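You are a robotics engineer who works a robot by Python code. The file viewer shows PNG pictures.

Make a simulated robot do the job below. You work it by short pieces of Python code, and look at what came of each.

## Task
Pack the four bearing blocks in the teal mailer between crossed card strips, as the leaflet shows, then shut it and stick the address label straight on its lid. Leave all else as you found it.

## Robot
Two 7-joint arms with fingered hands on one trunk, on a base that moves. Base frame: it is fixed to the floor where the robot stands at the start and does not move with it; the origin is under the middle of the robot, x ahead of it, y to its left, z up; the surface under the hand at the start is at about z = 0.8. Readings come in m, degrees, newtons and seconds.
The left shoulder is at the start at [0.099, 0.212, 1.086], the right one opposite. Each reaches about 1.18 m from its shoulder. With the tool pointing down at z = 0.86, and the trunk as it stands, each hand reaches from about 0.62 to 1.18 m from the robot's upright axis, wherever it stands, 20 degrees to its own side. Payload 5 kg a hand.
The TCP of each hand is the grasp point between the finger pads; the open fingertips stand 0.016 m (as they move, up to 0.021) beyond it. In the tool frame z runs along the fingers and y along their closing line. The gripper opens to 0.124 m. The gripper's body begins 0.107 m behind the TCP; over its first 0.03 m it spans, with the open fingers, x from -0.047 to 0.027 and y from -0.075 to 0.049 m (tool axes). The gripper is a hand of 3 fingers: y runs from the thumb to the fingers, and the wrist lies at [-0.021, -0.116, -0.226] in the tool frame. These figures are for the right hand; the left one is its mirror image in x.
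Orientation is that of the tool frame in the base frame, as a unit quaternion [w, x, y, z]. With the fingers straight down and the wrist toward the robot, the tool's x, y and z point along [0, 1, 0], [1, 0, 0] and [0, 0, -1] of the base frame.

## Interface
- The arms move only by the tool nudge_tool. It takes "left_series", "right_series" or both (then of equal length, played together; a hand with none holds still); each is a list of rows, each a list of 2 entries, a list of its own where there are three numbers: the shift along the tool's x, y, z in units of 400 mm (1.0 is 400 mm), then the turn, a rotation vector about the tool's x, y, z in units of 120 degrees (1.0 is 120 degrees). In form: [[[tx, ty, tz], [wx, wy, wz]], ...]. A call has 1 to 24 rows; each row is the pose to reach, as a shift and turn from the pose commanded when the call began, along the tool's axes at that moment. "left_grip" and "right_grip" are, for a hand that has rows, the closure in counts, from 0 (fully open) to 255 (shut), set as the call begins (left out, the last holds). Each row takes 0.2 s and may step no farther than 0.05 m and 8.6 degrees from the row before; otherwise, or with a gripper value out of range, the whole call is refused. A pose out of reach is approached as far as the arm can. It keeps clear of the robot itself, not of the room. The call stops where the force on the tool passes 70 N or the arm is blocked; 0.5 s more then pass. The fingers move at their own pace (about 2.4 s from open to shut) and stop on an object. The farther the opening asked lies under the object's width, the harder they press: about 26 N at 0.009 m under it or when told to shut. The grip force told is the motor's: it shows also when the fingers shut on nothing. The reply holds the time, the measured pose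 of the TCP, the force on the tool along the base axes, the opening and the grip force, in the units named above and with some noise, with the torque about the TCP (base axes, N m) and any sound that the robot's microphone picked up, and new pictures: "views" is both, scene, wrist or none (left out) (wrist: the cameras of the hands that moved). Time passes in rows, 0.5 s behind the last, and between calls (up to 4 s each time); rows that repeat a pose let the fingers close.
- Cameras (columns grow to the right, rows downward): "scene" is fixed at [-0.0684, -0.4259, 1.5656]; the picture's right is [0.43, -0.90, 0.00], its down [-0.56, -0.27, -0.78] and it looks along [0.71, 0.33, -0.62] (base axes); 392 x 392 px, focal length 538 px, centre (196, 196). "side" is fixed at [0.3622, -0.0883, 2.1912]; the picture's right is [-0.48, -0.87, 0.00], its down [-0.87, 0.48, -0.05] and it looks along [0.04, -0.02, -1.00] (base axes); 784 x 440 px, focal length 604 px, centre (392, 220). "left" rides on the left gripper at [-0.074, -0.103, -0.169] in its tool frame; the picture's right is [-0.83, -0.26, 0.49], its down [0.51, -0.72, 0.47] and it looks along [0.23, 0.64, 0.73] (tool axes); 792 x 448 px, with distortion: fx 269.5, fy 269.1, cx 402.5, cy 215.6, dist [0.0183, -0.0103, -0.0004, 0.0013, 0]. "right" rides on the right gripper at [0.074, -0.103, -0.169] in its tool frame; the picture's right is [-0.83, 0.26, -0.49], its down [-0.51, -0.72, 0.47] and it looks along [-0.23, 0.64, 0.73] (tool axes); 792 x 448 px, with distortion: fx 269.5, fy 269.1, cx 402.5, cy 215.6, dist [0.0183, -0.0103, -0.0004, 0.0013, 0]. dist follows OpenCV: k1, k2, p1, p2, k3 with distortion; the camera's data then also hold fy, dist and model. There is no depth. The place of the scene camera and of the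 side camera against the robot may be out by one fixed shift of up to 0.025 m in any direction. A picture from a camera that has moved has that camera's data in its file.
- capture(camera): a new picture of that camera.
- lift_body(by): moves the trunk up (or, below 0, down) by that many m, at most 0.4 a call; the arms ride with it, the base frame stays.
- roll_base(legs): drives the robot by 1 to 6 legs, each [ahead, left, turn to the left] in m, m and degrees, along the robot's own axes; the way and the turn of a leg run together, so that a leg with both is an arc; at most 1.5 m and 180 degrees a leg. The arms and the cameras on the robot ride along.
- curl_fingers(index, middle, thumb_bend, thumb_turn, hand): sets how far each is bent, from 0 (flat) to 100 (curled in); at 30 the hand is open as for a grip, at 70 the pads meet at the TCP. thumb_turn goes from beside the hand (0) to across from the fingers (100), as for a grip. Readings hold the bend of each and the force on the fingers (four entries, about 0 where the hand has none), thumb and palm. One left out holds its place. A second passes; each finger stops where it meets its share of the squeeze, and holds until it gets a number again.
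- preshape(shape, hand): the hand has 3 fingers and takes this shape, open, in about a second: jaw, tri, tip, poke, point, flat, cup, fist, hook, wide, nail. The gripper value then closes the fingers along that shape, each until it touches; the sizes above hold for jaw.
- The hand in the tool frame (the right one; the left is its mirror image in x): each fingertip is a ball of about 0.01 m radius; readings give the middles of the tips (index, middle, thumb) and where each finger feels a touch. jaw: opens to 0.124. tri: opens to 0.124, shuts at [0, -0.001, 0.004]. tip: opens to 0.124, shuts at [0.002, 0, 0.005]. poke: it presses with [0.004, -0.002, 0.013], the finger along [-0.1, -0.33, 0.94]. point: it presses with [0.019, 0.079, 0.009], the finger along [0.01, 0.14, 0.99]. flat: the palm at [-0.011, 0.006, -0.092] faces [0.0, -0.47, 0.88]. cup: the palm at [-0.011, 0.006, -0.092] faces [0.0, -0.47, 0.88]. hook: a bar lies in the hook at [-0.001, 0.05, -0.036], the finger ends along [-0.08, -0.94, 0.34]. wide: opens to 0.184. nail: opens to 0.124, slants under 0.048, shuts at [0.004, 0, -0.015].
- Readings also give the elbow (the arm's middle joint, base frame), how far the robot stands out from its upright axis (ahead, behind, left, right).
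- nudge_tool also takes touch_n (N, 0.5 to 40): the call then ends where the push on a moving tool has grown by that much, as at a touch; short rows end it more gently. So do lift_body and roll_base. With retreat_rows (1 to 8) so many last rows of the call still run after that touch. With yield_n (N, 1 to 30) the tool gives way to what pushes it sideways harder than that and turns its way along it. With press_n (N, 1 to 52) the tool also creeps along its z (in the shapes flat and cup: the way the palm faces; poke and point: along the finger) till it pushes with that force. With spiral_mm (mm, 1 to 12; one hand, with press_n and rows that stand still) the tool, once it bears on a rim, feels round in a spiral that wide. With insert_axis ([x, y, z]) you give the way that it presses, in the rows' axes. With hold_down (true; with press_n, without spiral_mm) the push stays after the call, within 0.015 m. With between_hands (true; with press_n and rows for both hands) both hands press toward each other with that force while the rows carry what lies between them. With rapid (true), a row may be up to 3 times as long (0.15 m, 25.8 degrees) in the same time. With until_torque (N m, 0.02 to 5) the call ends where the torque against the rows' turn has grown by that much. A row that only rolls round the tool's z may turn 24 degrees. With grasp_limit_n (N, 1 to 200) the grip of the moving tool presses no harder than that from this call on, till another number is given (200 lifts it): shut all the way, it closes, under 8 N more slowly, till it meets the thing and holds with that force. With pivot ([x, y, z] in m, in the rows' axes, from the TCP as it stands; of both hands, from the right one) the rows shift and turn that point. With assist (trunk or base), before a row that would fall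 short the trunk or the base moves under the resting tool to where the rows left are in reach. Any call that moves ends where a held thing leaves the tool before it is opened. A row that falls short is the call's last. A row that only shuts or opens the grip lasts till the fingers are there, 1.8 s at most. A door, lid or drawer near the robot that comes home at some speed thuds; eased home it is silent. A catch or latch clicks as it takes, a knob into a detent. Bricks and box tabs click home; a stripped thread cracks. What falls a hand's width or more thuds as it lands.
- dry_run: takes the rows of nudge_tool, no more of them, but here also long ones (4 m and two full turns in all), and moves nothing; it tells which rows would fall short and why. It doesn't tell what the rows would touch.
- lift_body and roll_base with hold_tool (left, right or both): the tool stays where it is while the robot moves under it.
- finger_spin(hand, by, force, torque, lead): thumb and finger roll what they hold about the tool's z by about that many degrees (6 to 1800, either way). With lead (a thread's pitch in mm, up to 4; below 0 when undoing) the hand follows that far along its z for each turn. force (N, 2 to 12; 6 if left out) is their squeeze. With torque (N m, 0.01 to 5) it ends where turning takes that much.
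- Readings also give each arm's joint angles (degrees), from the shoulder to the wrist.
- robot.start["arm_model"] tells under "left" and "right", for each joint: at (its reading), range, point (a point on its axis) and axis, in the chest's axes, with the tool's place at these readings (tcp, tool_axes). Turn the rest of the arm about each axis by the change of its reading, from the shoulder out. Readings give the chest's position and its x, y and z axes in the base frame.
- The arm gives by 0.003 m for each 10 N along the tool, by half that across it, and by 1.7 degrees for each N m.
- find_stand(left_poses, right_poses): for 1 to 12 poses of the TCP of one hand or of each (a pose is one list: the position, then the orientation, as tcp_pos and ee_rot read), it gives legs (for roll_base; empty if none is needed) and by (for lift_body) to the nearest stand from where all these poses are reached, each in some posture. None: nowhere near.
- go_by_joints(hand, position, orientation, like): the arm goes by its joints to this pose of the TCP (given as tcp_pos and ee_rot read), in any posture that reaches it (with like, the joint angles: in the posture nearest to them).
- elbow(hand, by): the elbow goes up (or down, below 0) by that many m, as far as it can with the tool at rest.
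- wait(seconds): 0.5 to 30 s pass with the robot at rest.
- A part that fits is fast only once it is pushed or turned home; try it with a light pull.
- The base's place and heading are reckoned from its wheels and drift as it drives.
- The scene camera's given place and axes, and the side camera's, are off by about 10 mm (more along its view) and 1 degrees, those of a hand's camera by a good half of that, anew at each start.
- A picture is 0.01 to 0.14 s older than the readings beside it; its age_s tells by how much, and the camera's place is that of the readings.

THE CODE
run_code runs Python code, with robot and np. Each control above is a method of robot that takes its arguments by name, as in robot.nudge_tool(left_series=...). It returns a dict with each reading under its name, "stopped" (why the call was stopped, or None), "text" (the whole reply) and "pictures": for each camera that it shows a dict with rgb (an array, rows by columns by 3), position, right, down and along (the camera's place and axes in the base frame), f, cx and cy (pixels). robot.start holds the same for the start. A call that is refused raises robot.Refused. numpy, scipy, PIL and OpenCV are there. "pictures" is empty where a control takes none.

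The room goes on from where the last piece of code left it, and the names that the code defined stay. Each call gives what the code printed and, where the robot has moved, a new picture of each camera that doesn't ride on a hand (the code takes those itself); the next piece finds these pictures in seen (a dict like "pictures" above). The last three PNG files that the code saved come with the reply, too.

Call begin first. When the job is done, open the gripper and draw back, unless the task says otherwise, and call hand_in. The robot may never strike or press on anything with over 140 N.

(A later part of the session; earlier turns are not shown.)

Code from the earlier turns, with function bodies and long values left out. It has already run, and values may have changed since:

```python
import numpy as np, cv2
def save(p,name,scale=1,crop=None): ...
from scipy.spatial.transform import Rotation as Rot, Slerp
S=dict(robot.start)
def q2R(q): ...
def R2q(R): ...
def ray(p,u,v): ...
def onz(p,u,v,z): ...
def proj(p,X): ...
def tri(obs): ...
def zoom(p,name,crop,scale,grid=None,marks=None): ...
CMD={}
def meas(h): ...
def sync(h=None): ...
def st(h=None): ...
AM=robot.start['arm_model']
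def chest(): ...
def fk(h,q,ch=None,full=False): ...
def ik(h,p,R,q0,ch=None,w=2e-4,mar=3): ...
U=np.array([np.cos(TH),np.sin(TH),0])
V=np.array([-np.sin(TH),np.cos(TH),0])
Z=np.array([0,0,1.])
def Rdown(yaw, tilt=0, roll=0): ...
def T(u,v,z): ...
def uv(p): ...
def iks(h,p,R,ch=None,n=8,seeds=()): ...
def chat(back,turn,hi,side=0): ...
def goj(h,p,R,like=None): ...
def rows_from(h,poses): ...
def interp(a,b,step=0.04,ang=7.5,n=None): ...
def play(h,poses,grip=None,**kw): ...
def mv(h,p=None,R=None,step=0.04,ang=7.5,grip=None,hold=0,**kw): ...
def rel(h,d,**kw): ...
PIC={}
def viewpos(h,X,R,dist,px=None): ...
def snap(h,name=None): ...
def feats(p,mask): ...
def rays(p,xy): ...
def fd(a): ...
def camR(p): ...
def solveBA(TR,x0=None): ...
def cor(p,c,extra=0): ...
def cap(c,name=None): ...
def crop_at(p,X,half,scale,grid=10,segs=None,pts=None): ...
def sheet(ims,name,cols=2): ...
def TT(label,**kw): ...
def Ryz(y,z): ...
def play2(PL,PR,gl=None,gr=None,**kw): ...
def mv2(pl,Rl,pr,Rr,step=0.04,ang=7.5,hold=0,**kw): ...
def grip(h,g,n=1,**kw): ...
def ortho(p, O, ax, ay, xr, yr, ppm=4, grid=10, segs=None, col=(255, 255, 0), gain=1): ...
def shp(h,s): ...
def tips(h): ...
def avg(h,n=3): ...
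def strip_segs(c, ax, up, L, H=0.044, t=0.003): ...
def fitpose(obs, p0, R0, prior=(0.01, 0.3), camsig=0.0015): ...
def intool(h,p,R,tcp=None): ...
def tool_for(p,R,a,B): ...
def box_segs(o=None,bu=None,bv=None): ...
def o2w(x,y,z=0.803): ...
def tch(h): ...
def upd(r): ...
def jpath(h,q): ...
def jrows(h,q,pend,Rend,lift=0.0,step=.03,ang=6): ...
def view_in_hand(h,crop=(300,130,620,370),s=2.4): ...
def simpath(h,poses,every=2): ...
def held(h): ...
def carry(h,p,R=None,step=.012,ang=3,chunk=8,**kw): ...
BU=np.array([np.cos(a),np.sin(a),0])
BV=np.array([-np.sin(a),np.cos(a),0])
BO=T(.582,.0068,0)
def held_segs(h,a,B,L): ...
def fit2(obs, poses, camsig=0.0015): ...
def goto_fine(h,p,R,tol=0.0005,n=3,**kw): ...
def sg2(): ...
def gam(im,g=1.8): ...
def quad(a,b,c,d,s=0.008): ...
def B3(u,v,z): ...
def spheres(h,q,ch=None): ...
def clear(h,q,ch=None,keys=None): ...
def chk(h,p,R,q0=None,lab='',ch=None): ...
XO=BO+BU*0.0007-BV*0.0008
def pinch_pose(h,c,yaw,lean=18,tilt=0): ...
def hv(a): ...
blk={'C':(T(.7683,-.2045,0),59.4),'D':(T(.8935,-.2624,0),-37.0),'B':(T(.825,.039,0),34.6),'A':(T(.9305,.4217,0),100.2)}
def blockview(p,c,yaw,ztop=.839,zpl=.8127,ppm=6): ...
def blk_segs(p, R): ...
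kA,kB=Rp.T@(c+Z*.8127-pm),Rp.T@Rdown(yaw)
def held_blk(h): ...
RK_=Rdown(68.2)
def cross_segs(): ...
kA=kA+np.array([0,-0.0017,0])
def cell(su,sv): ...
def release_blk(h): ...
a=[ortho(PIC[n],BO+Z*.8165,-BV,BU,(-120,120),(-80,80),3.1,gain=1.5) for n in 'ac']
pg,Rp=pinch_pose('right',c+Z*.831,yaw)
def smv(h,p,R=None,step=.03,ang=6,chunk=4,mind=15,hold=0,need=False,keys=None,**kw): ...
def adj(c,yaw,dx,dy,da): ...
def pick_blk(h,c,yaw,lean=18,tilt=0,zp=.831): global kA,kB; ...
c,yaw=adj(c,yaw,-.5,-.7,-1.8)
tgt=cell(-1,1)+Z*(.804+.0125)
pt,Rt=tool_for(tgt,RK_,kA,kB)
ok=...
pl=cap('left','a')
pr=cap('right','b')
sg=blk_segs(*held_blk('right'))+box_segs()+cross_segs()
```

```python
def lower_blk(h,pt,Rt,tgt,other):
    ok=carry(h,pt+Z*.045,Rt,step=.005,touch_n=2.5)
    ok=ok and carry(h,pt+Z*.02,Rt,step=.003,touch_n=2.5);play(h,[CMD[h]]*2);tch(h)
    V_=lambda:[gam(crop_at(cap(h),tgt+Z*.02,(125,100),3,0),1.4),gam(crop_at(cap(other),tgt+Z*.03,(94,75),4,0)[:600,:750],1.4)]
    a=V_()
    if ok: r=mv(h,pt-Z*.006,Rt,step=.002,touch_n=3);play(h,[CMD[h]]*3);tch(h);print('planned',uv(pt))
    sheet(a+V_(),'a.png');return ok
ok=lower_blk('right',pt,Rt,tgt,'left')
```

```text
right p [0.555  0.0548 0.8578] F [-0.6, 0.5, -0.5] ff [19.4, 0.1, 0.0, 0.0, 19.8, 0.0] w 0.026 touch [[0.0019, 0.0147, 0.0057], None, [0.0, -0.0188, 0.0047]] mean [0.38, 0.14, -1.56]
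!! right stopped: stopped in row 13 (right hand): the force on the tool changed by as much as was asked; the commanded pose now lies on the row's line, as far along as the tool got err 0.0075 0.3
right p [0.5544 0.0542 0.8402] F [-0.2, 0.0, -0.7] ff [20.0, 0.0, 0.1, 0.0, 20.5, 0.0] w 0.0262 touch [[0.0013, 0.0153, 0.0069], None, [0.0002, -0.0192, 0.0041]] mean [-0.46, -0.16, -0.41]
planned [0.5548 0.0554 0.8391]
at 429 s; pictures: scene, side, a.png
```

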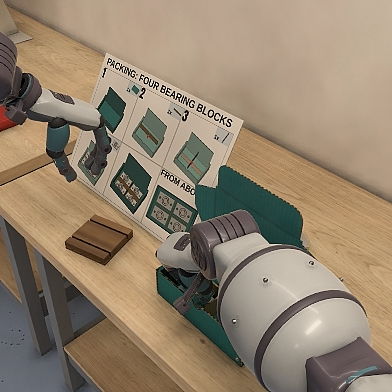

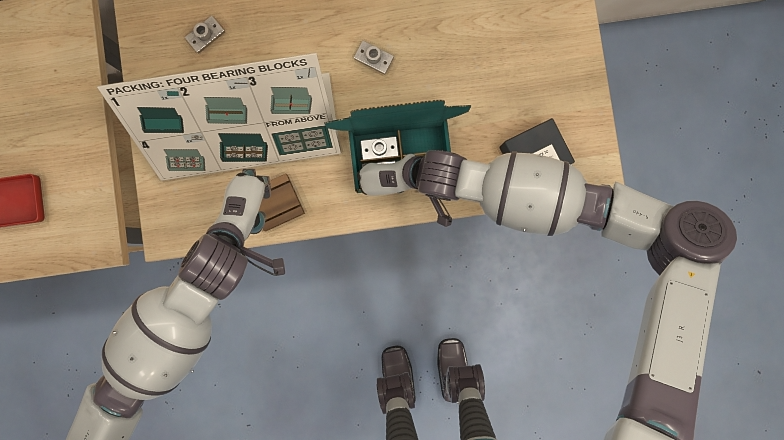

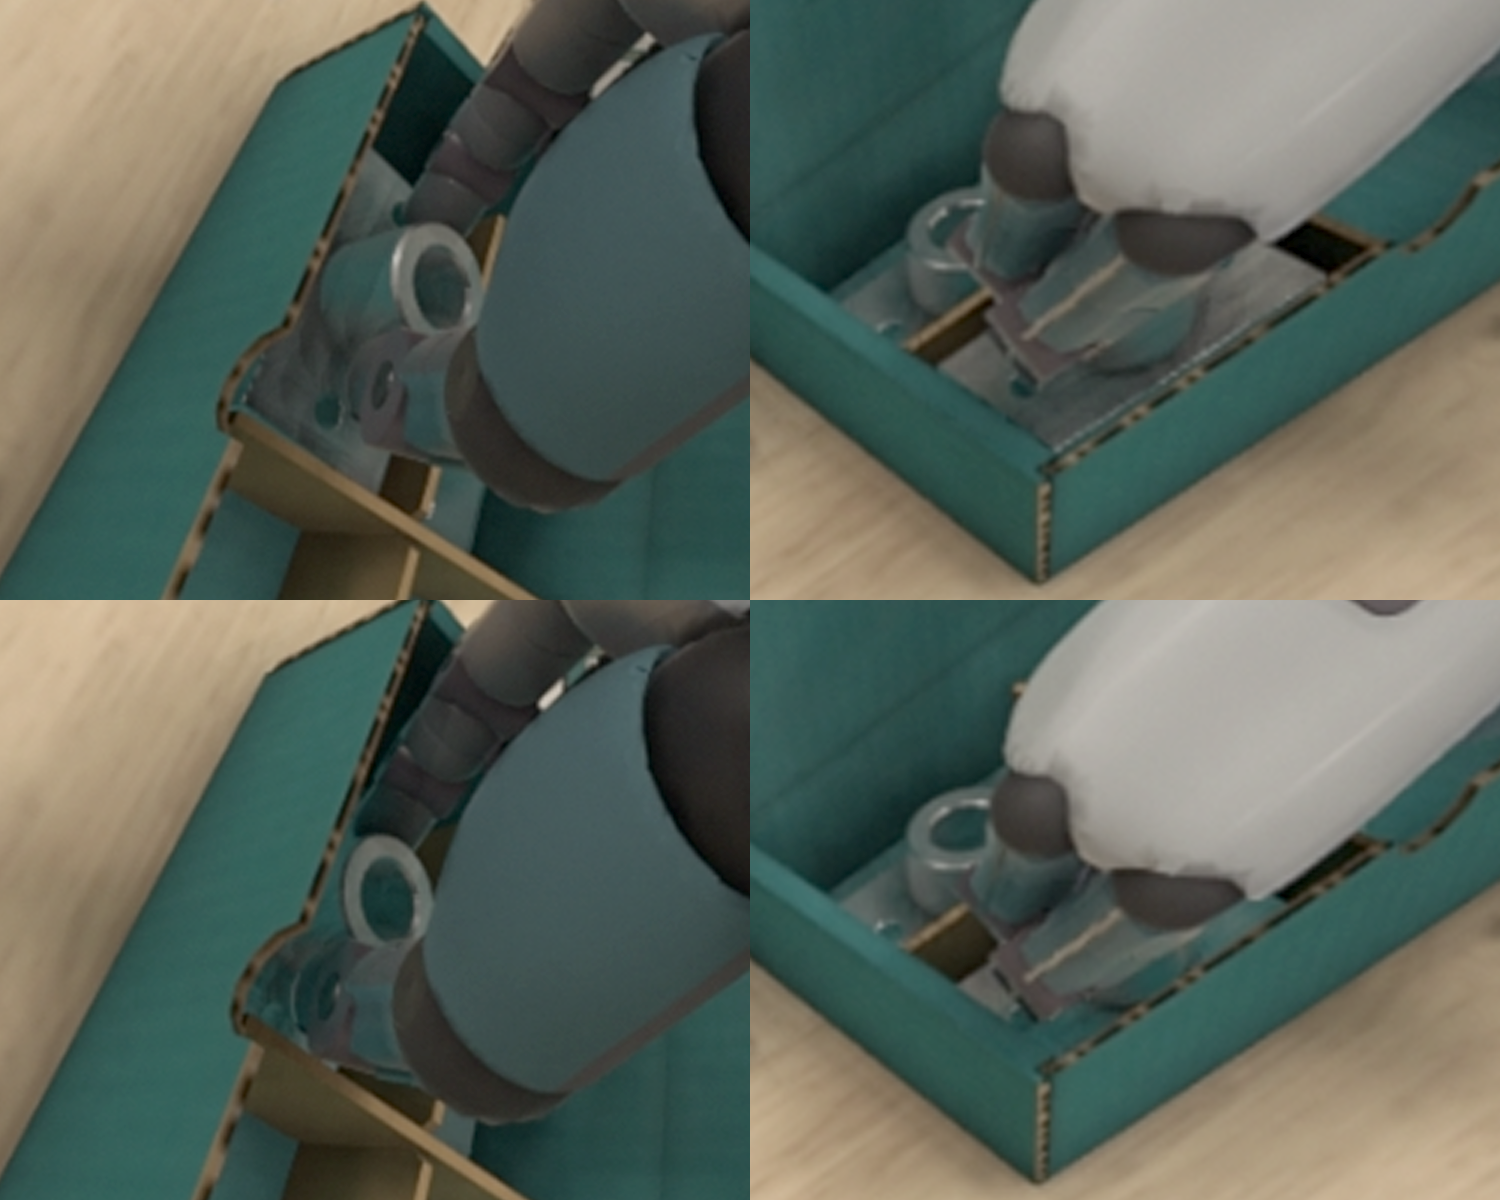

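```python
release_blk('right')
mv('right',T(.56,-.24,.98),grip=155)
c,yaw=blk['B']
for lean in(18,8,0,-10):
    pg,Rp=pinch_pose('right',c+Z*.831,yaw,lean)
    for q0 in([85,20,-78,50,60,-60,0],[100,25,-120,50,90,-50,0]): chk('right',pg,Rp,q0,'lean %d'%lean)
    pt_,R_=pinch_pose('right',cell(-1,-1)+Z*.835,68.2,lean);chk('right',pt_,R_,[83,38,-87,99,92,-50,-35],'   front right')
```

```text
right grip 183 w 0.0355 gf 0.0 tips [[0.0012, 0.0273, 0.0045], [-0.0123, -0.0048, -0.0583], [0.0003, -0.0285, 0.0028]] ff [0.1, 0.0, 0.0, 0.0, 0.2, 0.0]
right p [0.5544 0.0541 0.8403] F [-0.2, -0.7, -0.1] ff [0.1, 0.0, 0.0, 0.0, 0.2, 0.0] w 0.0355 touch None mean [-0.08, -0.04, -0.09]
lean 18 right e 0.0000 [ 80.  16. -80.  59.  57. -41. -12.] el [ 0.38 -0.3   1.15] wr [ 0.72 -0.03  1.06] {'lid': (-23, 'fore14')}
lean 18 right e 0.0000 [  96.   14. -115.   59.   75.  -24.    1.] el [ 0.42 -0.29  1.26] wr [ 0.72 -0.03  1.06] {'lid': (-12, 'cam')}
   front right right e 0.0000 [ 76.  45. -88. 105.  69. -37. -35.] el [ 0.28 -0.52  1.17] wr [ 0.5  -0.15  1.06] {'lid': (78, 'pip')}
lean 8 right e 0.0000 [ 78.  13. -73.  52.  70. -45. -25.] el [ 0.38 -0.29  1.14] wr [ 0.75 -0.05  1.06] {'lid': (-22, 'fore14')}
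lean 8 right e 0.0000 [  92.   14. -105.   52.   96.  -31.  -22.] el [ 0.42 -0.29  1.23] wr [ 0.75 -0.05  1.06] {'lid': (2, 'fore14')}
   front right right e 0.0000 [ 79.  42. -89.  99.  85. -42. -42.] el [ 0.3  -0.51  1.18] wr [ 0.54 -0.16  1.07] {'lid': (60, 'flange')}
lean 0 right e 0.0000 [ 78.  10. -66.  44.  78. -50. -33.] el [ 0.39 -0.26  1.14] wr [ 0.78 -0.07  1.06] {'lid': (-18, 'fore14')}
lean 0 right e 0.0000 [ 89.  12. -96.  44. 106. -38. -34.] el [ 0.41 -0.27  1.2 ] wr [ 0.78 -0.07  1.06] {'lid': (4, 'fore14')}
   front right right e 0.0000 [ 79.  40. -87.  94.  95. -49. -46.] el [ 0.31 -0.49  1.17] wr [ 0.57 -0.16  1.07] {'lid': (35, 'wrist')}
lean -10 right e 0.0001 [ 79.   4. -58.  28.  85. -58. -44.] el [ 0.4  -0.21  1.15] wr [ 0.81 -0.09  1.05] {'lid': (-10, 'fore19')}
lean -10 right e 0.0001 [ 86.   6. -89.  28. 116. -50. -46.] el [ 0.41 -0.23  1.19] wr [ 0.81 -0.09  1.05] {'lid': (5, 'fore14')}
   front right right e 0.0000 [ 78.  37. -84.  87. 104. -57. -49.] el [ 0.32 -0.47  1.16] wr [ 0.61 -0.16  1.06] {'lid': (6, 'flange')}
at 436 s; pictures: scene, side
```

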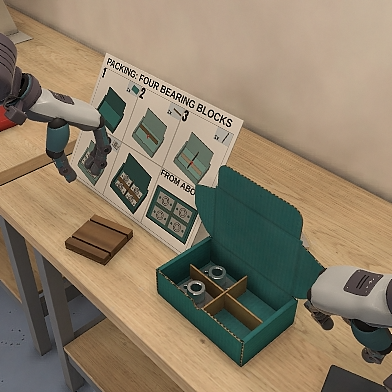

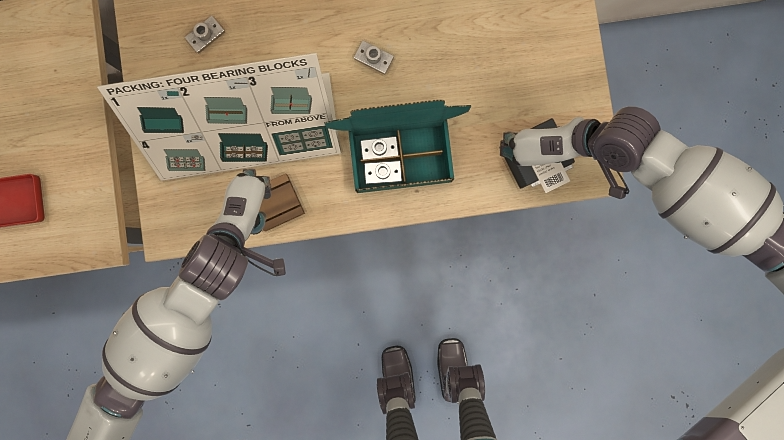

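```python
res=[]
for yw in(55,70,85,100):
    for lean in(0,15,30):
        for tilt in(0,12):
            pg,Rp=pinch_pose('right',c+Z*.830,yw,lean,tilt)
            q,e=ik('right',pg,Rp,[88,25,-92,55,100,-40,-50]);cl=clear('right',q);res.append((min(v[0] for v in cl.values()),yw,lean,tilt,round(e,4),q.round(0).tolist(),cl['lid'],cl['leaf']))
for r in sorted(res,reverse=True)[:12]:print(r)
```

```text
(13, 70, 15, 12, np.float64(0.0001), [80.0, 10.0, -73.0, 34.0, 117.0, -54.0, -98.0], (13, 'fore14'), (108, 'palm2'))
(12, 55, 0, 12, np.float64(0.0001), [82.0, 7.0, -74.0, 28.0, 118.0, -54.0, -79.0], (12, 'fore14'), (126, 'palm2'))
(11, 55, 15, 12, np.float64(0.0), [79.0, 17.0, -79.0, 50.0, 109.0, -37.0, -74.0], (11, 'cam'), (105, 'palm2'))
(9, 85, 30, 0, np.float64(0.0), [80.0, 15.0, -79.0, 48.0, 109.0, -46.0, -104.0], (9, 'fore14'), (88, 'palm2'))
(7, 100, 30, 0, np.float64(0.0001), [81.0, 9.0, -75.0, 32.0, 115.0, -62.0, -126.0], (7, 'fore14'), (100, 'palm2'))
(4, 85, 30, 12, np.float64(0.0001), [78.0, 11.0, -68.0, 35.0, 119.0, -58.0, -122.0], (4, 'fore14'), (109, 'palm2'))
(4, 70, 30, 12, np.float64(0.0), [75.0, 18.0, -72.0, 52.0, 112.0, -39.0, -100.0], (4, 'fore14'), (97, 'palm2'))
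(0, 100, 30, 12, np.float64(0.0158), [83.0, -0.0, -69.0, 9.0, 123.0, -76.0, -142.0], (0, 'fore19'), (108, 'pip'))
(-2, 100, 0, 0, np.float64(0.0602), [88.0, -5.0, -83.0, 9.0, 114.0, -80.0, -114.0], (-2, 'fore19'), (73, 'palm2'))
(-2, 70, 15, 0, np.float64(0.0), [84.0, 11.0, -84.0, 40.0, 109.0, -50.0, -82.0], (-2, 'fore14'), (93, 'palm2'))
(-3, 55, 15, 0, np.float64(0.0), [86.0, 14.0, -91.0, 50.0, 100.0, -38.0, -56.0], (-3, 'fore14'), (95, 'palm2'))
(-4, 100, 15, 12, np.float64(0.0448), [85.0, -1.0, -73.0, 9.0, 120.0, -79.0, -128.0], (-4, 'fore19'), (94, 'pip'))
at 436 s; pictures: none, as the robot has not moved
```

```python
cp0,cR0=chest();b0=np.array([*S['robot x, y, heading'][:2],0]);print(uv(b0),uv(onz(PIC['side0'],452,339,0.08)),S['stands out'])
def chb(du,dv,turn=0):
    Rz=Rot.from_euler('z',turn,degrees=True).as_matrix();return b0+Rz@(cp0-b0)+U*du+V*dv,Rz@cR0
def best(h,p,R,ch,seeds):
    out=[]
    for q0 in seeds:
        q,e=ik(h,p,R,q0,ch)
        if e<1e-3:
            cl=clear(h,q,ch);rg=np.array(AM[h]['range']);out.append((min(v[0] for v in cl.values()),q.round(0).tolist(),min(cl.values()),uv(fk(h,q,ch,True)[2][3]).round(2).tolist()))
    return max(out) if out else None
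c,yaw=blk['B']
for du,dv in[(.12,0),(.12,-.15),(.2,-.15),(.2,-.25)]:
    for yw,lean in[(yaw,5),(68,10)]:
        pg,Rp=pinch_pose('right',c+Z*.831,yw,lean);print('B',du,dv,yw,lean,best('right',pg,Rp,chb(du,dv),[[90,30,-90,70,100,-40,-40],[110,30,-120,70,110,-30,-30]]))
c,yaw=blk['A']
for du,dv in[(.2,.2),(.2,.4),(.25,.5)]:
    for yw,lean in[(yaw-180,0),(yaw-180,15),(-110,10)]:
        pg,Rp=pinch_pose('left',c+Z*.831,yw,lean);print('A',du,dv,round(yw),lean,best('left',pg,Rp,chb(du,dv),[[90,30,-90,70,100,-40,-40],[110,30,-120,70,110,-30,-30]]))
```

```text
[-0.0835 -0.0026  0.    ] [ 0.045  -0.1058  0.08  ] [0.66, 0.26, 0.723, 0.72]
B 0.12 0 34.6 5 (18, [100.0, 22.0, -118.0, 79.0, 77.0, -23.0, 12.0], (18, 'cam'), [0.53, -0.36, 1.28])
B 0.12 0 68 10 (47, [94.0, 23.0, -108.0, 71.0, 116.0, -34.0, -61.0], (47, 'cam'), [0.52, -0.36, 1.24])
B 0.12 -0.15 34.6 5 (18, [99.0, 7.0, -118.0, 69.0, 76.0, -26.0, 20.0], (18, 'cam'), [0.55, -0.38, 1.27])
B 0.12 -0.15 68 10 (47, [94.0, 7.0, -109.0, 60.0, 114.0, -33.0, -54.0], (47, 'cam'), [0.54, -0.39, 1.24])
B 0.2 -0.15 34.6 5 (18, [91.0, 14.0, -105.0, 84.0, 53.0, -39.0, 31.0], (18, 'cam'), [0.61, -0.44, 1.22])
B 0.2 -0.15 68 10 (47, [100.0, 11.0, -119.0, 78.0, 104.0, -22.0, -34.0], (47, 'cam'), [0.63, -0.42, 1.28])
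B 0.2 -0.25 34.6 5 (18, [92.0, 2.0, -108.0, 73.0, 57.0, -37.0, 34.0], (18, 'cam'), [0.62, -0.44, 1.23])
B 0.2 -0.25 68 10 (47, [98.0, -0.0, -118.0, 67.0, 106.0, -24.0, -33.0], (47, 'cam'), [0.63, -0.43, 1.27])
A 0.2 0.2 -80 0 (-7, [95.0, 40.0, -109.0, 69.0, 123.0, -34.0, -51.0], (-7, 'fore14'), [0.53, 0.7, 1.26])
A 0.2 0.2 -80 15 (0, [105.0, 39.0, -128.0, 81.0, 100.0, -13.0, -28.0], (0, 'fore14'), [0.54, 0.69, 1.32])
A 0.2 0.2 -110 10 (-7, [90.0, 39.0, -100.0, 64.0, 127.0, -47.0, -88.0], (-7, 'fore14'), [0.53, 0.69, 1.23])
A 0.2 0.4 -80 0 (22, [99.0, 24.0, -118.0, 71.0, 114.0, -25.0, -27.0], (22, 'fore14'), [0.6, 0.78, 1.28])
A 0.2 0.4 -80 15 (-9, [95.0, 27.0, -111.0, 80.0, 63.0, -27.0, 8.0], (-9, 'fore14'), [0.58, 0.8, 1.26])
A 0.2 0.4 -110 10 (21, [92.0, 25.0, -105.0, 66.0, 120.0, -39.0, -71.0], (21, 'fore14'), [0.59, 0.79, 1.23])
A 0.25 0.5 -80 0 (50, [107.0, 14.0, -131.0, 77.0, 106.0, -14.0, -4.0], (50, 'fore14'), [0.67, 0.81, 1.33])
A 0.25 0.5 -80 15 (-1, [90.0, 22.0, -104.0, 85.0, 49.0, -37.0, 20.0], (-1, 'fore14'), [0.64, 0.86, 1.22])
A 0.25 0.5 -110 10 (50, [96.0, 20.0, -111.0, 74.0, 113.0, -30.0, -55.0], (50, 'fore14'), [0.65, 0.84, 1.25])
at 436 s; pictures: none, as the robot has not moved
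```

```python
mv('left',T(.46,.55,1.2),Rdown(-10,0));mv('right',T(.52,-.30,1.08),Rdown(50,0,-10))
r=upd(robot.roll_base(legs=[[0.14,0,0]]));sync();print(r['stopped'],S['robot x, y, heading'],uv(np.array([*S['robot x, y, heading'][:2],0])));st()
play('right',[CMD['right']]*2)
pr=cap('right','b');ps=cap('side','c')
sheet([ortho(PIC[n],BO+Z*.847,-BV,BU,(-120,120),(-80,80),3.1,gain=1.5) for n in 'bc'],'a.png');save(pr,'b.png',1.3)
```

```text
None [0.0527, -0.0203, -20.5] [ 0.0565 -0.0001  0.    ]
left p [0.751  0.2999 1.2007] y [ 0.985 -0.173  0.004] z [ 0.004 -0.002 -1.   ] F [-0.3, 0.2, -0.2] T [-0.02, 0.0, 0.01] w 0.0246 gf 0.0 
    q [35.6, 112.0, -25.4, 120.8, 81.5, -47.1, 43.0] elb [0.2875, 0.5984, 1.5113]
right p [ 0.5098 -0.5162  1.0801] y [ 0.641  0.767 -0.001] z [ 0.131 -0.111 -0.985] F [0.2, -0.4, 0.3] T [-0.02, 0.02, -0.02] w 0.0467 gf 0.1 
    q [88.5, 75.2, -76.9, 116.0, 98.6, -53.6, -38.0] elb [-0.0061, -0.7102, 1.3118]
at 444 s; pictures: scene, side, a.png, b.png
```

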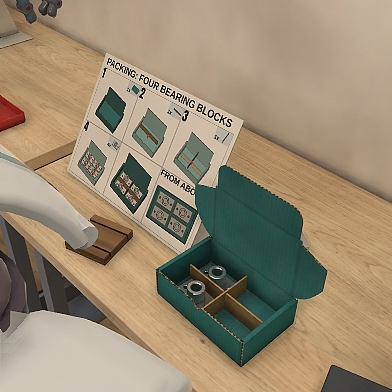

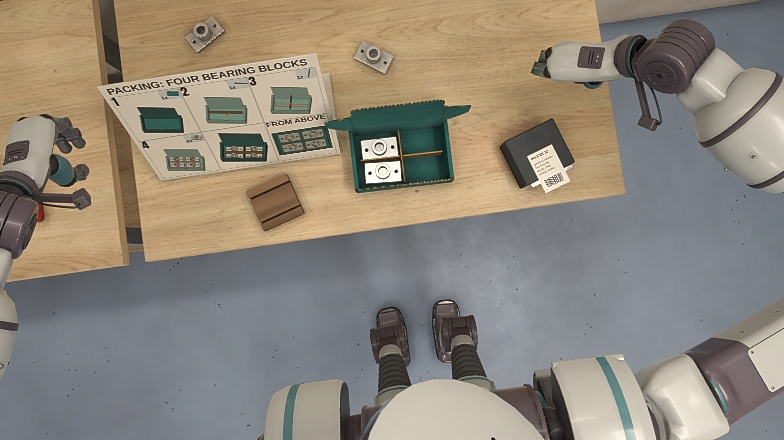

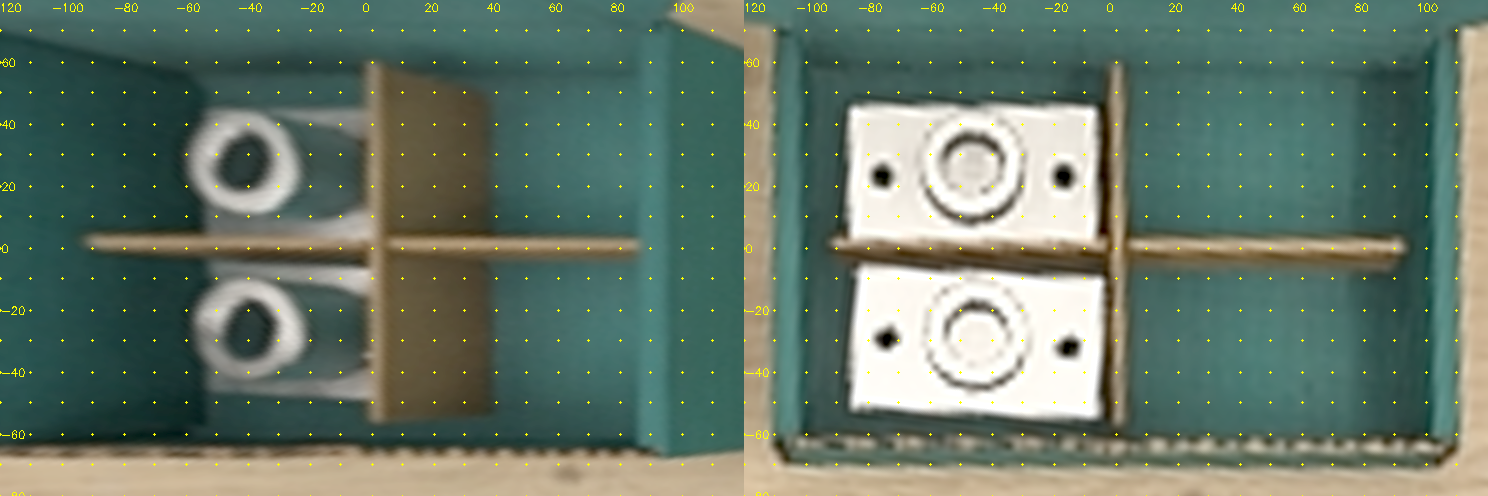

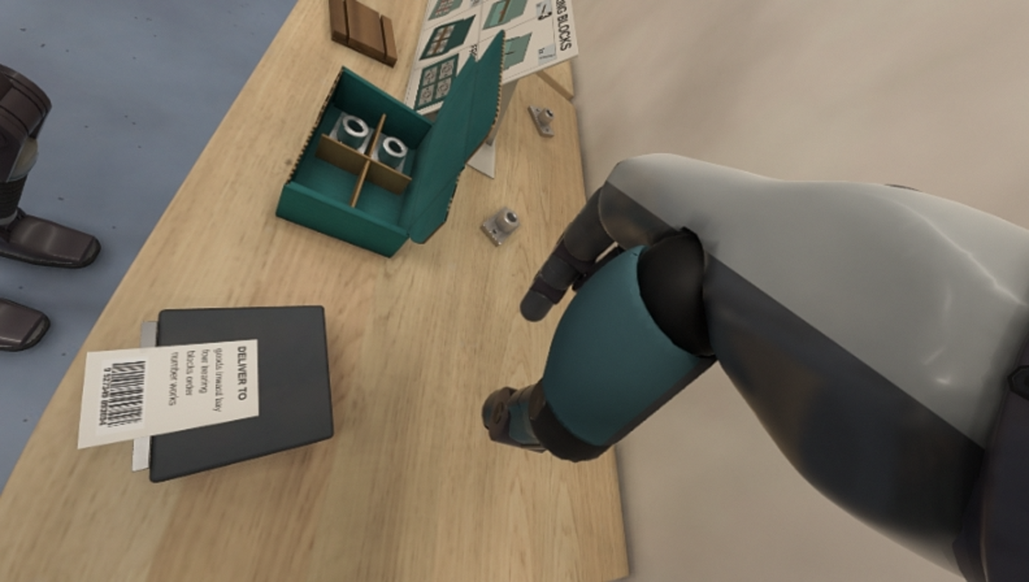

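```python
c,yaw=blk['B'];pg,Rp=pinch_pose('right',c+Z*.831,68,8)
ok=smv('right',T(.82,-.25,1.0),Rp) and smv('right',T(.83,-.05,.95),mind=20) and smv('right',pg+Z*.05,Rp,hold=2,step=.02,mind=20)
print(clear('right',S['right_joint angles']))
pr=cap('right','b');sheet(blockview(pr,c,yaw),'a.png')
```

```text
smv ok, worst (138, 'pip', 'lid') q [ 86.  51. -76.  82. 110. -64. -69.] el [ 0.41 -0.56  1.25]
smv ok, worst (99, 'cam', 'lid') q [ 86.  35. -82.  81. 100. -54. -54.] el [ 0.49 -0.46  1.22]
smv ok, worst (53, 'cam', 'lid') q [ 83.  26. -84.  76.  95. -49. -51.] el [ 0.51 -0.39  1.19]
{'lid': (52, 'cam'), 'leaf': (80, 'palm2'), 'wall': (209, 'wrist'), 'disp': (198, 'fore19')}
at 451 s; pictures: scene, side, a.png
```

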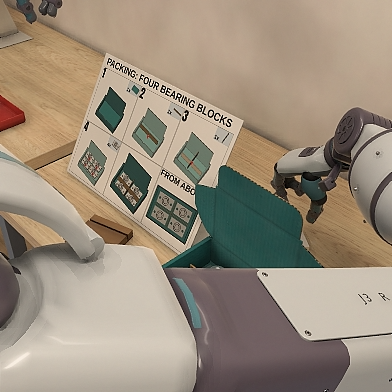

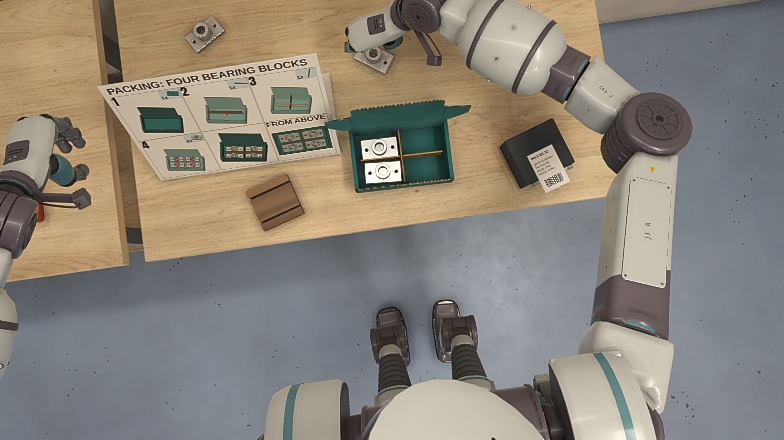

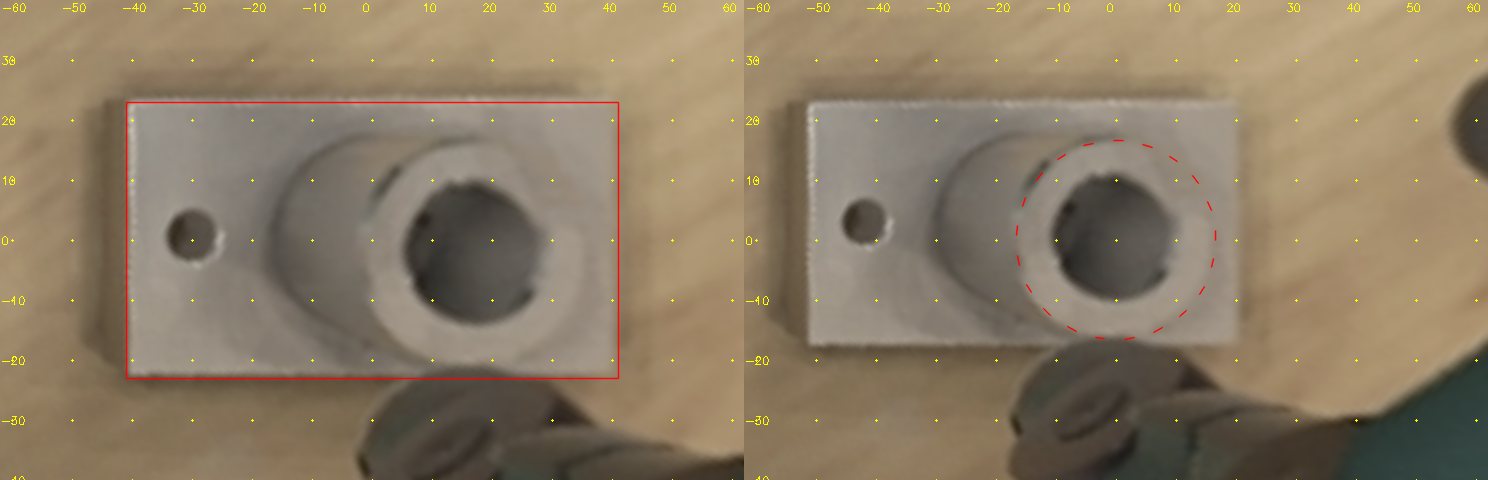

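```python
c,yaw=adj(c,yaw,0,.6,0)
pg,Rp=pinch_pose('right',c+Z*.831,68,8)
q=chk('right',pg,Rp)
ok=smv('right',pg+Z*.02,Rp,step=.012,mind=15) and smv('right',pg,Rp,step=.006,hold=2,touch_n=3,mind=10)
if ok:
    print((meas('right')[0]-pg)*1000);grip('right',255,10,grasp_limit_n=22);tch('right')
    c2=T(.78,-.22,0);p2,R2=pinch_pose('right',c2+Z*.831,85,8)
    ok=carry('right',pg+Z*.04,step=.005) and smv('right',p2+Z*.04,R2,step=.015,ang=3,need=True) and carry('right',p2+Z*.008,step=.006)
    if ok:
        mv('right',p2-Z*.005,step=.002,touch_n=2.5);play('right',[CMD['right']]*2);tch('right')
        grip('right',155,4);rel('right',Z*.05,step=.01)
        c,yaw=c2,yaw+17;pg,Rp=pinch_pose('right',c+Z*.831,yaw,18)
        smv('right',pg+Z*.05,Rp,hold=2);pr=cap('right','b');sheet(blockview(pr,c,yaw),'a.png')
```

```text
right e 0.0000 [ 80.  25. -85.  72.  95. -47. -55.] el [ 0.5  -0.38  1.16] wr [ 0.81 -0.08  1.06] {'lid': (47, 'fore14')}
smv ok, worst (52, 'cam', 'lid') q [ 82.  26. -85.  74.  95. -48. -53.] el [ 0.51 -0.38  1.17]
smv ok, worst (48, 'fore14', 'lid') q [ 80.  25. -85.  72.  95. -47. -55.] el [ 0.51 -0.37  1.16]
[-1.2461  2.6518 -1.0562]
right grip 255 w 0.0287 gf 22.0 tips [[0.0017, 0.022, 0.0047], [-0.0121, -0.0031, -0.0699], [0.0, -0.0261, 0.0037]] ff [18.8, 0.1, 0.0, 0.0, 19.3, 0.1]
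right p [0.8217 0.0418 0.8341] F [0.3, 0.3, 0.6] ff [18.8, 0.1, 0.0, 0.0, 19.3, 0.1] w 0.0287 touch [[0.0014, 0.0156, 0.005], None, [-0.0002, -0.0179, 0.0028]] mean [-0.02, -0.17, 0.04]
smv ok, worst (51, 'cam', 'lid') q [ 78.  47. -78.  78. 111. -65. -89.] el [ 0.42 -0.53  1.2 ]
!! right stopped: stopped in row 7 (right hand): the force on the tool changed by as much as was asked; the commanded pose now lies on the row's line, as far along as the tool got err 0.0052 0.2
right p [ 0.7781 -0.2173  0.835 ] F [0.2, -0.7, -1.8] ff [19.9, 0.0, 0.1, 0.0, 20.2, 0.1] w 0.0276 touch [[0.0011, 0.0159, 0.0045], None, [0.0019, -0.0166, 0.0031]] mean [-0.01, 0.01, -1.51]
right grip 155 w 0.0499 gf 0.0 tips [[0.0017, 0.0341, 0.0049], [-0.0125, -0.0047, -0.0568], [0.0008, -0.0353, 0.0026]] ff [0.1, 0.0, 0.1, 0.0, 0.0, 0.0]
smv ok, worst (88, 'palm2', 'lid') q [ 77.  56. -82.  98.  80. -37. -40.] el [ 0.36 -0.58  1.21]
at 475 s; pictures: scene, side, a.png
```

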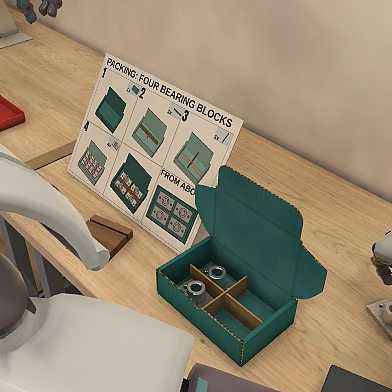

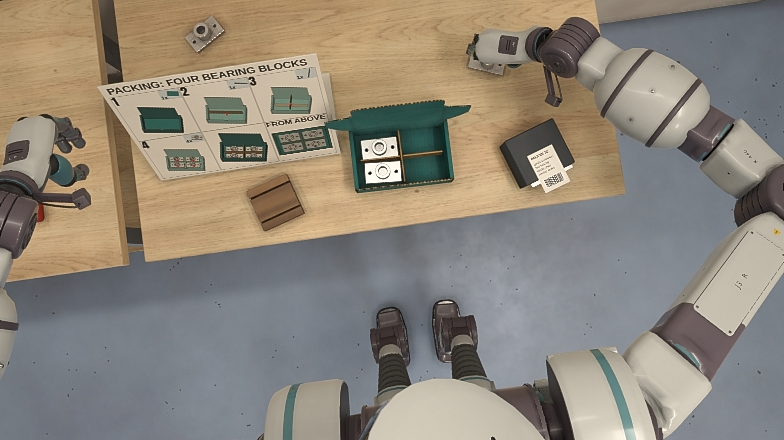

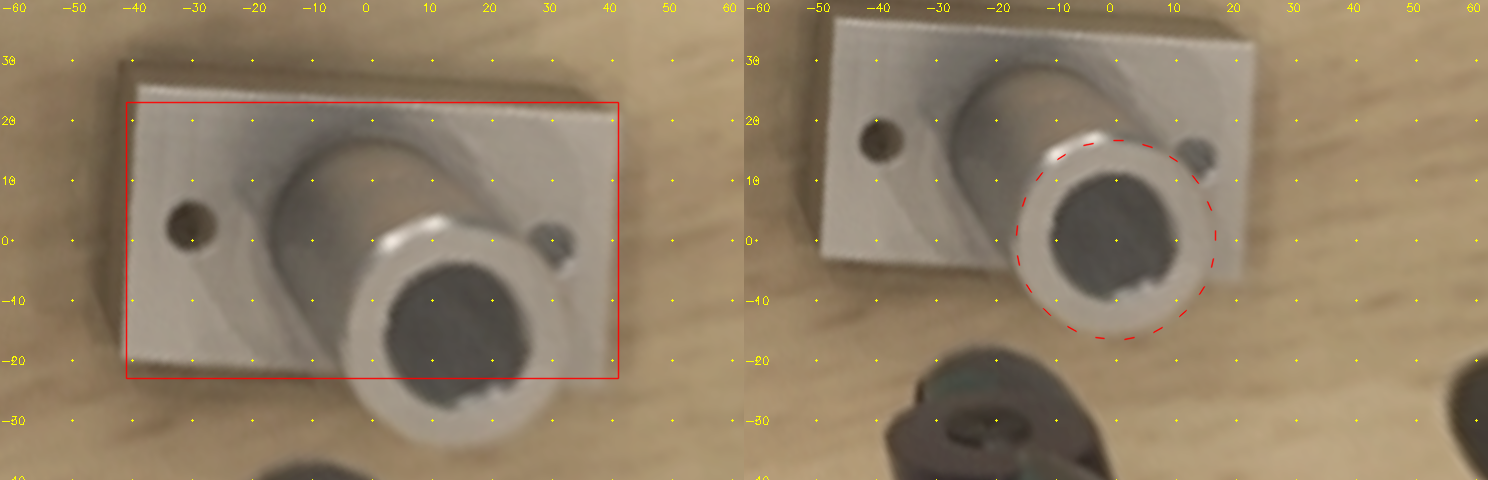

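```python
c,yaw=adj(c,yaw,-.3,.6,-3.2)
ok=pick_blk('right',c,yaw)
tgt=XO+BU*.027-BV*.0488+Z*(.804+.0125);pt,Rt=tool_for(tgt,RK_,kA,kB);chk('right',pt,Rt)
ok=ok and smv('right',T(.75,-.25,.96),step=.015,need=True) and smv('right',T(.58,-.24,.96),Rt,step=.018,ang=4,need=True) and smv('right',T(.585,-.06,.94),step=.018,need=True) and carry('right',pt+Z*.068,Rt,step=.008)
play('right',[CMD['right']]*2);tch('right');print(uv(pt))
def heldview(h):
    p=cap(h);pb,Rb=held_blk(h);y=Rb[:,1];x=Rb[:,0]
    segs=[((-41,-23),(41,-23)),((41,-23),(41,23)),((41,23),(-41,23)),((-41,23),(-41,-23))]
    return [ortho(p,pb,y,x,(-62,62),(-40,40),6,segs=segs,gain=1.6),ortho(p,XO+Z*.847,-BV,BU,(-124,124),(-80,80),3,gain=1.6)]
sheet(heldview('right'),'a.png')
```

```text
off [-0.2726 -1.2409 -2.1798]
[-0.8873  0.28    1.4202]
right grip 255 w 0.0293 gf 21.8 tips [[0.0017, 0.0229, 0.0048], [-0.0125, -0.0034, -0.0715], [0.0003, -0.0253, 0.0026]] ff [20.5, 0.0, 0.0, 0.1, 20.9, 0.1]
right p [ 0.7772 -0.2192  0.8367] F [-0.8, 0.3, -0.1] ff [20.5, 0.0, 0.0, 0.1, 20.9, 0.1] w 0.0293 touch [[-0.0005, 0.0169, 0.0053], None, [0.0011, -0.0173, 0.0034]] mean [-0.05, 0.13, 0.02]
right p [ 0.7783 -0.2189  0.8508] F [0.8, 0.7, -2.0] ff [20.4, 0.0, 0.0, 0.0, 20.7, 0.0] w 0.0293 touch [[0.0002, 0.0174, 0.0048], None, [0.0008, -0.0166, 0.0027]] mean [0.06, 0.13, -1.4]
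 right e 0.0000 [ 70.  49. -86. 116.  57. -40. -25.] el [ 0.37 -0.55  1.15] wr [ 0.56 -0.16  1.06] {'lid': (24, 'pip')}
smv ok, worst (84, 'palm2', 'lid') q [ 81.  63. -80. 106.  80. -42. -33.] el [ 0.33 -0.62  1.25]
smv ok, worst (29, 'pip', 'lid') q [ 76.  76. -82. 125.  90. -40. -54.] el [ 0.23 -0.67  1.28]
smv ok, worst (47, 'pip', 'lid') q [ 76.  55. -83. 126.  63. -46. -22.] el [ 0.36 -0.58  1.2 ]
right p [ 0.6066 -0.0441  0.9053] F [-0.2, 0.8, -1.1] ff [19.2, 0.1, 0.0, 0.0, 19.4, 0.0] w 0.029 touch [[-0.0002, 0.0172, 0.0048], None, [0.0005, -0.0167, 0.0029]] mean [-0.13, -0.53, -2.0]
[ 0.6078 -0.0419  0.8391]
at 495 s; pictures: scene, side, a.png
```

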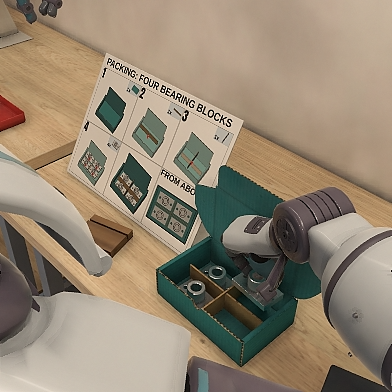

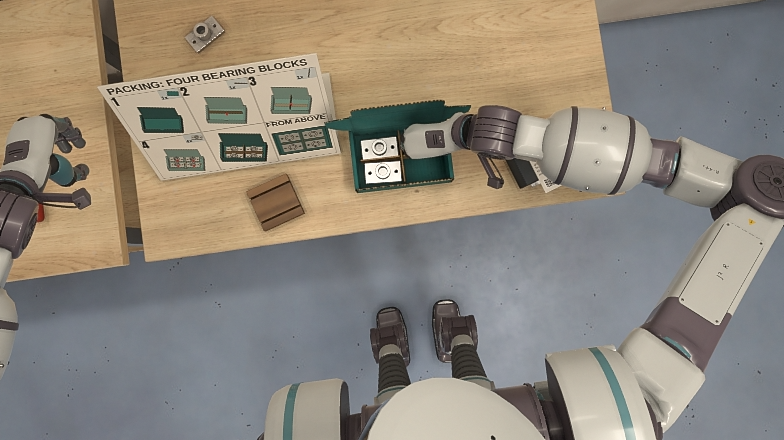

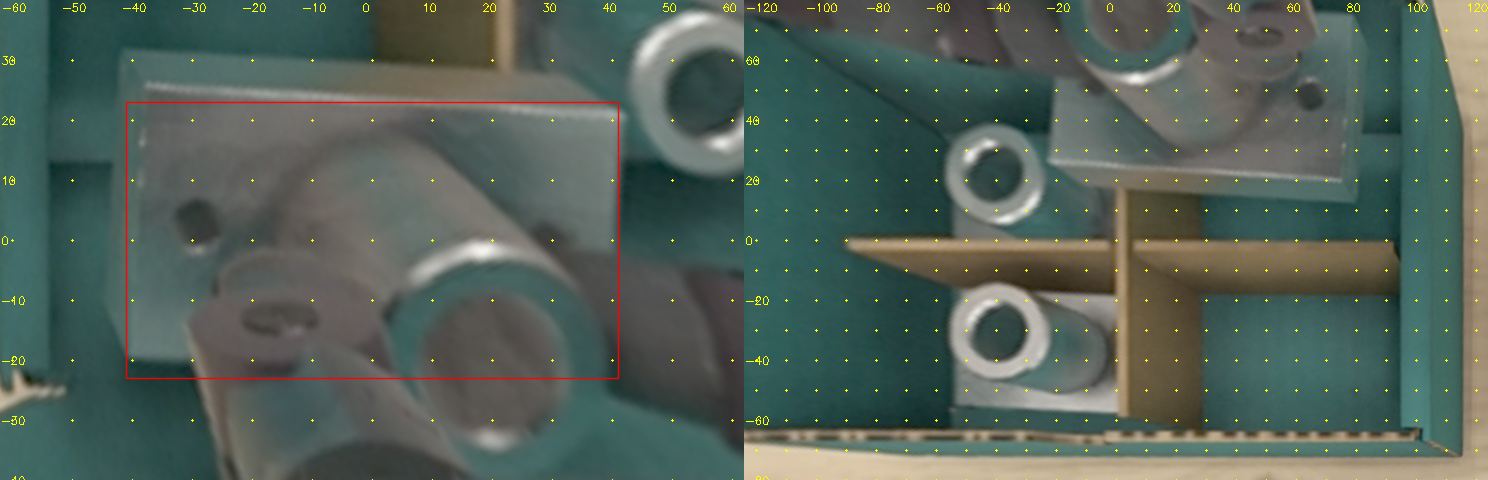

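```python
def fix_held(dx,dy,da):
    global kA,kB
    kA=kA+kB@np.array([dy,dx,0])/1000;kB=kB@Rot.from_euler('z',-da,degrees=True).as_matrix()
fix_held(.7,.7,-3.2)
pt,Rt=tool_for(tgt,RK_,kA,kB);print(np.degrees(np.arctan2(Rt[1,1],Rt[0,1])));chk('right',pt,Rt)
carry('right',pt+Z*.066,Rt,ang=1.5)
ok=carry('right',pt+Z*.045,Rt,step=.005,touch_n=2.5) and carry('right',pt+Z*.02,Rt,step=.003,touch_n=2.5);play('right',[CMD['right']]*2);tch('right')
a=heldview('right')
if ok: r=mv('right',pt-Z*.006,Rt,step=.002,touch_n=3);play('right',[CMD['right']]*3);tch('right');print('planned',uv(pt))
sheet(a+heldview('right'),'a.png')
```

```text
71.4
 right e 0.0000 [ 72.  50. -88. 115.  62. -38. -30.] el [ 0.38 -0.55  1.16] wr [ 0.56 -0.16  1.06] {'lid': (26, 'pip')}
right p [ 0.608  -0.0431  0.8581] F [-0.1, -0.6, -1.8] ff [19.2, 0.0, 0.1, 0.0, 19.4, 0.0] w 0.029 touch [[-0.0002, 0.0169, 0.005], None, [0.0025, -0.0169, 0.0028]] mean [-0.1, 0.28, -1.8]
!! right stopped: stopped in row 13 (right hand): the force on the tool changed by as much as was asked; the commanded pose now lies on the row's line, as far along as the tool got err 0.0070 0.4
right p [ 0.6074 -0.0426  0.84  ] F [-0.9, 2.1, -0.1] ff [20.0, 0.0, 0.1, 0.0, 21.2, 0.0] w 0.029 touch [[0.0001, 0.0168, 0.0051], None, [0.0008, -0.0172, 0.0028]] mean [-0.46, 1.04, 0.2]
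planned [ 0.6085 -0.0426  0.8391]
at 505 s; pictures: scene, side, a.png
```

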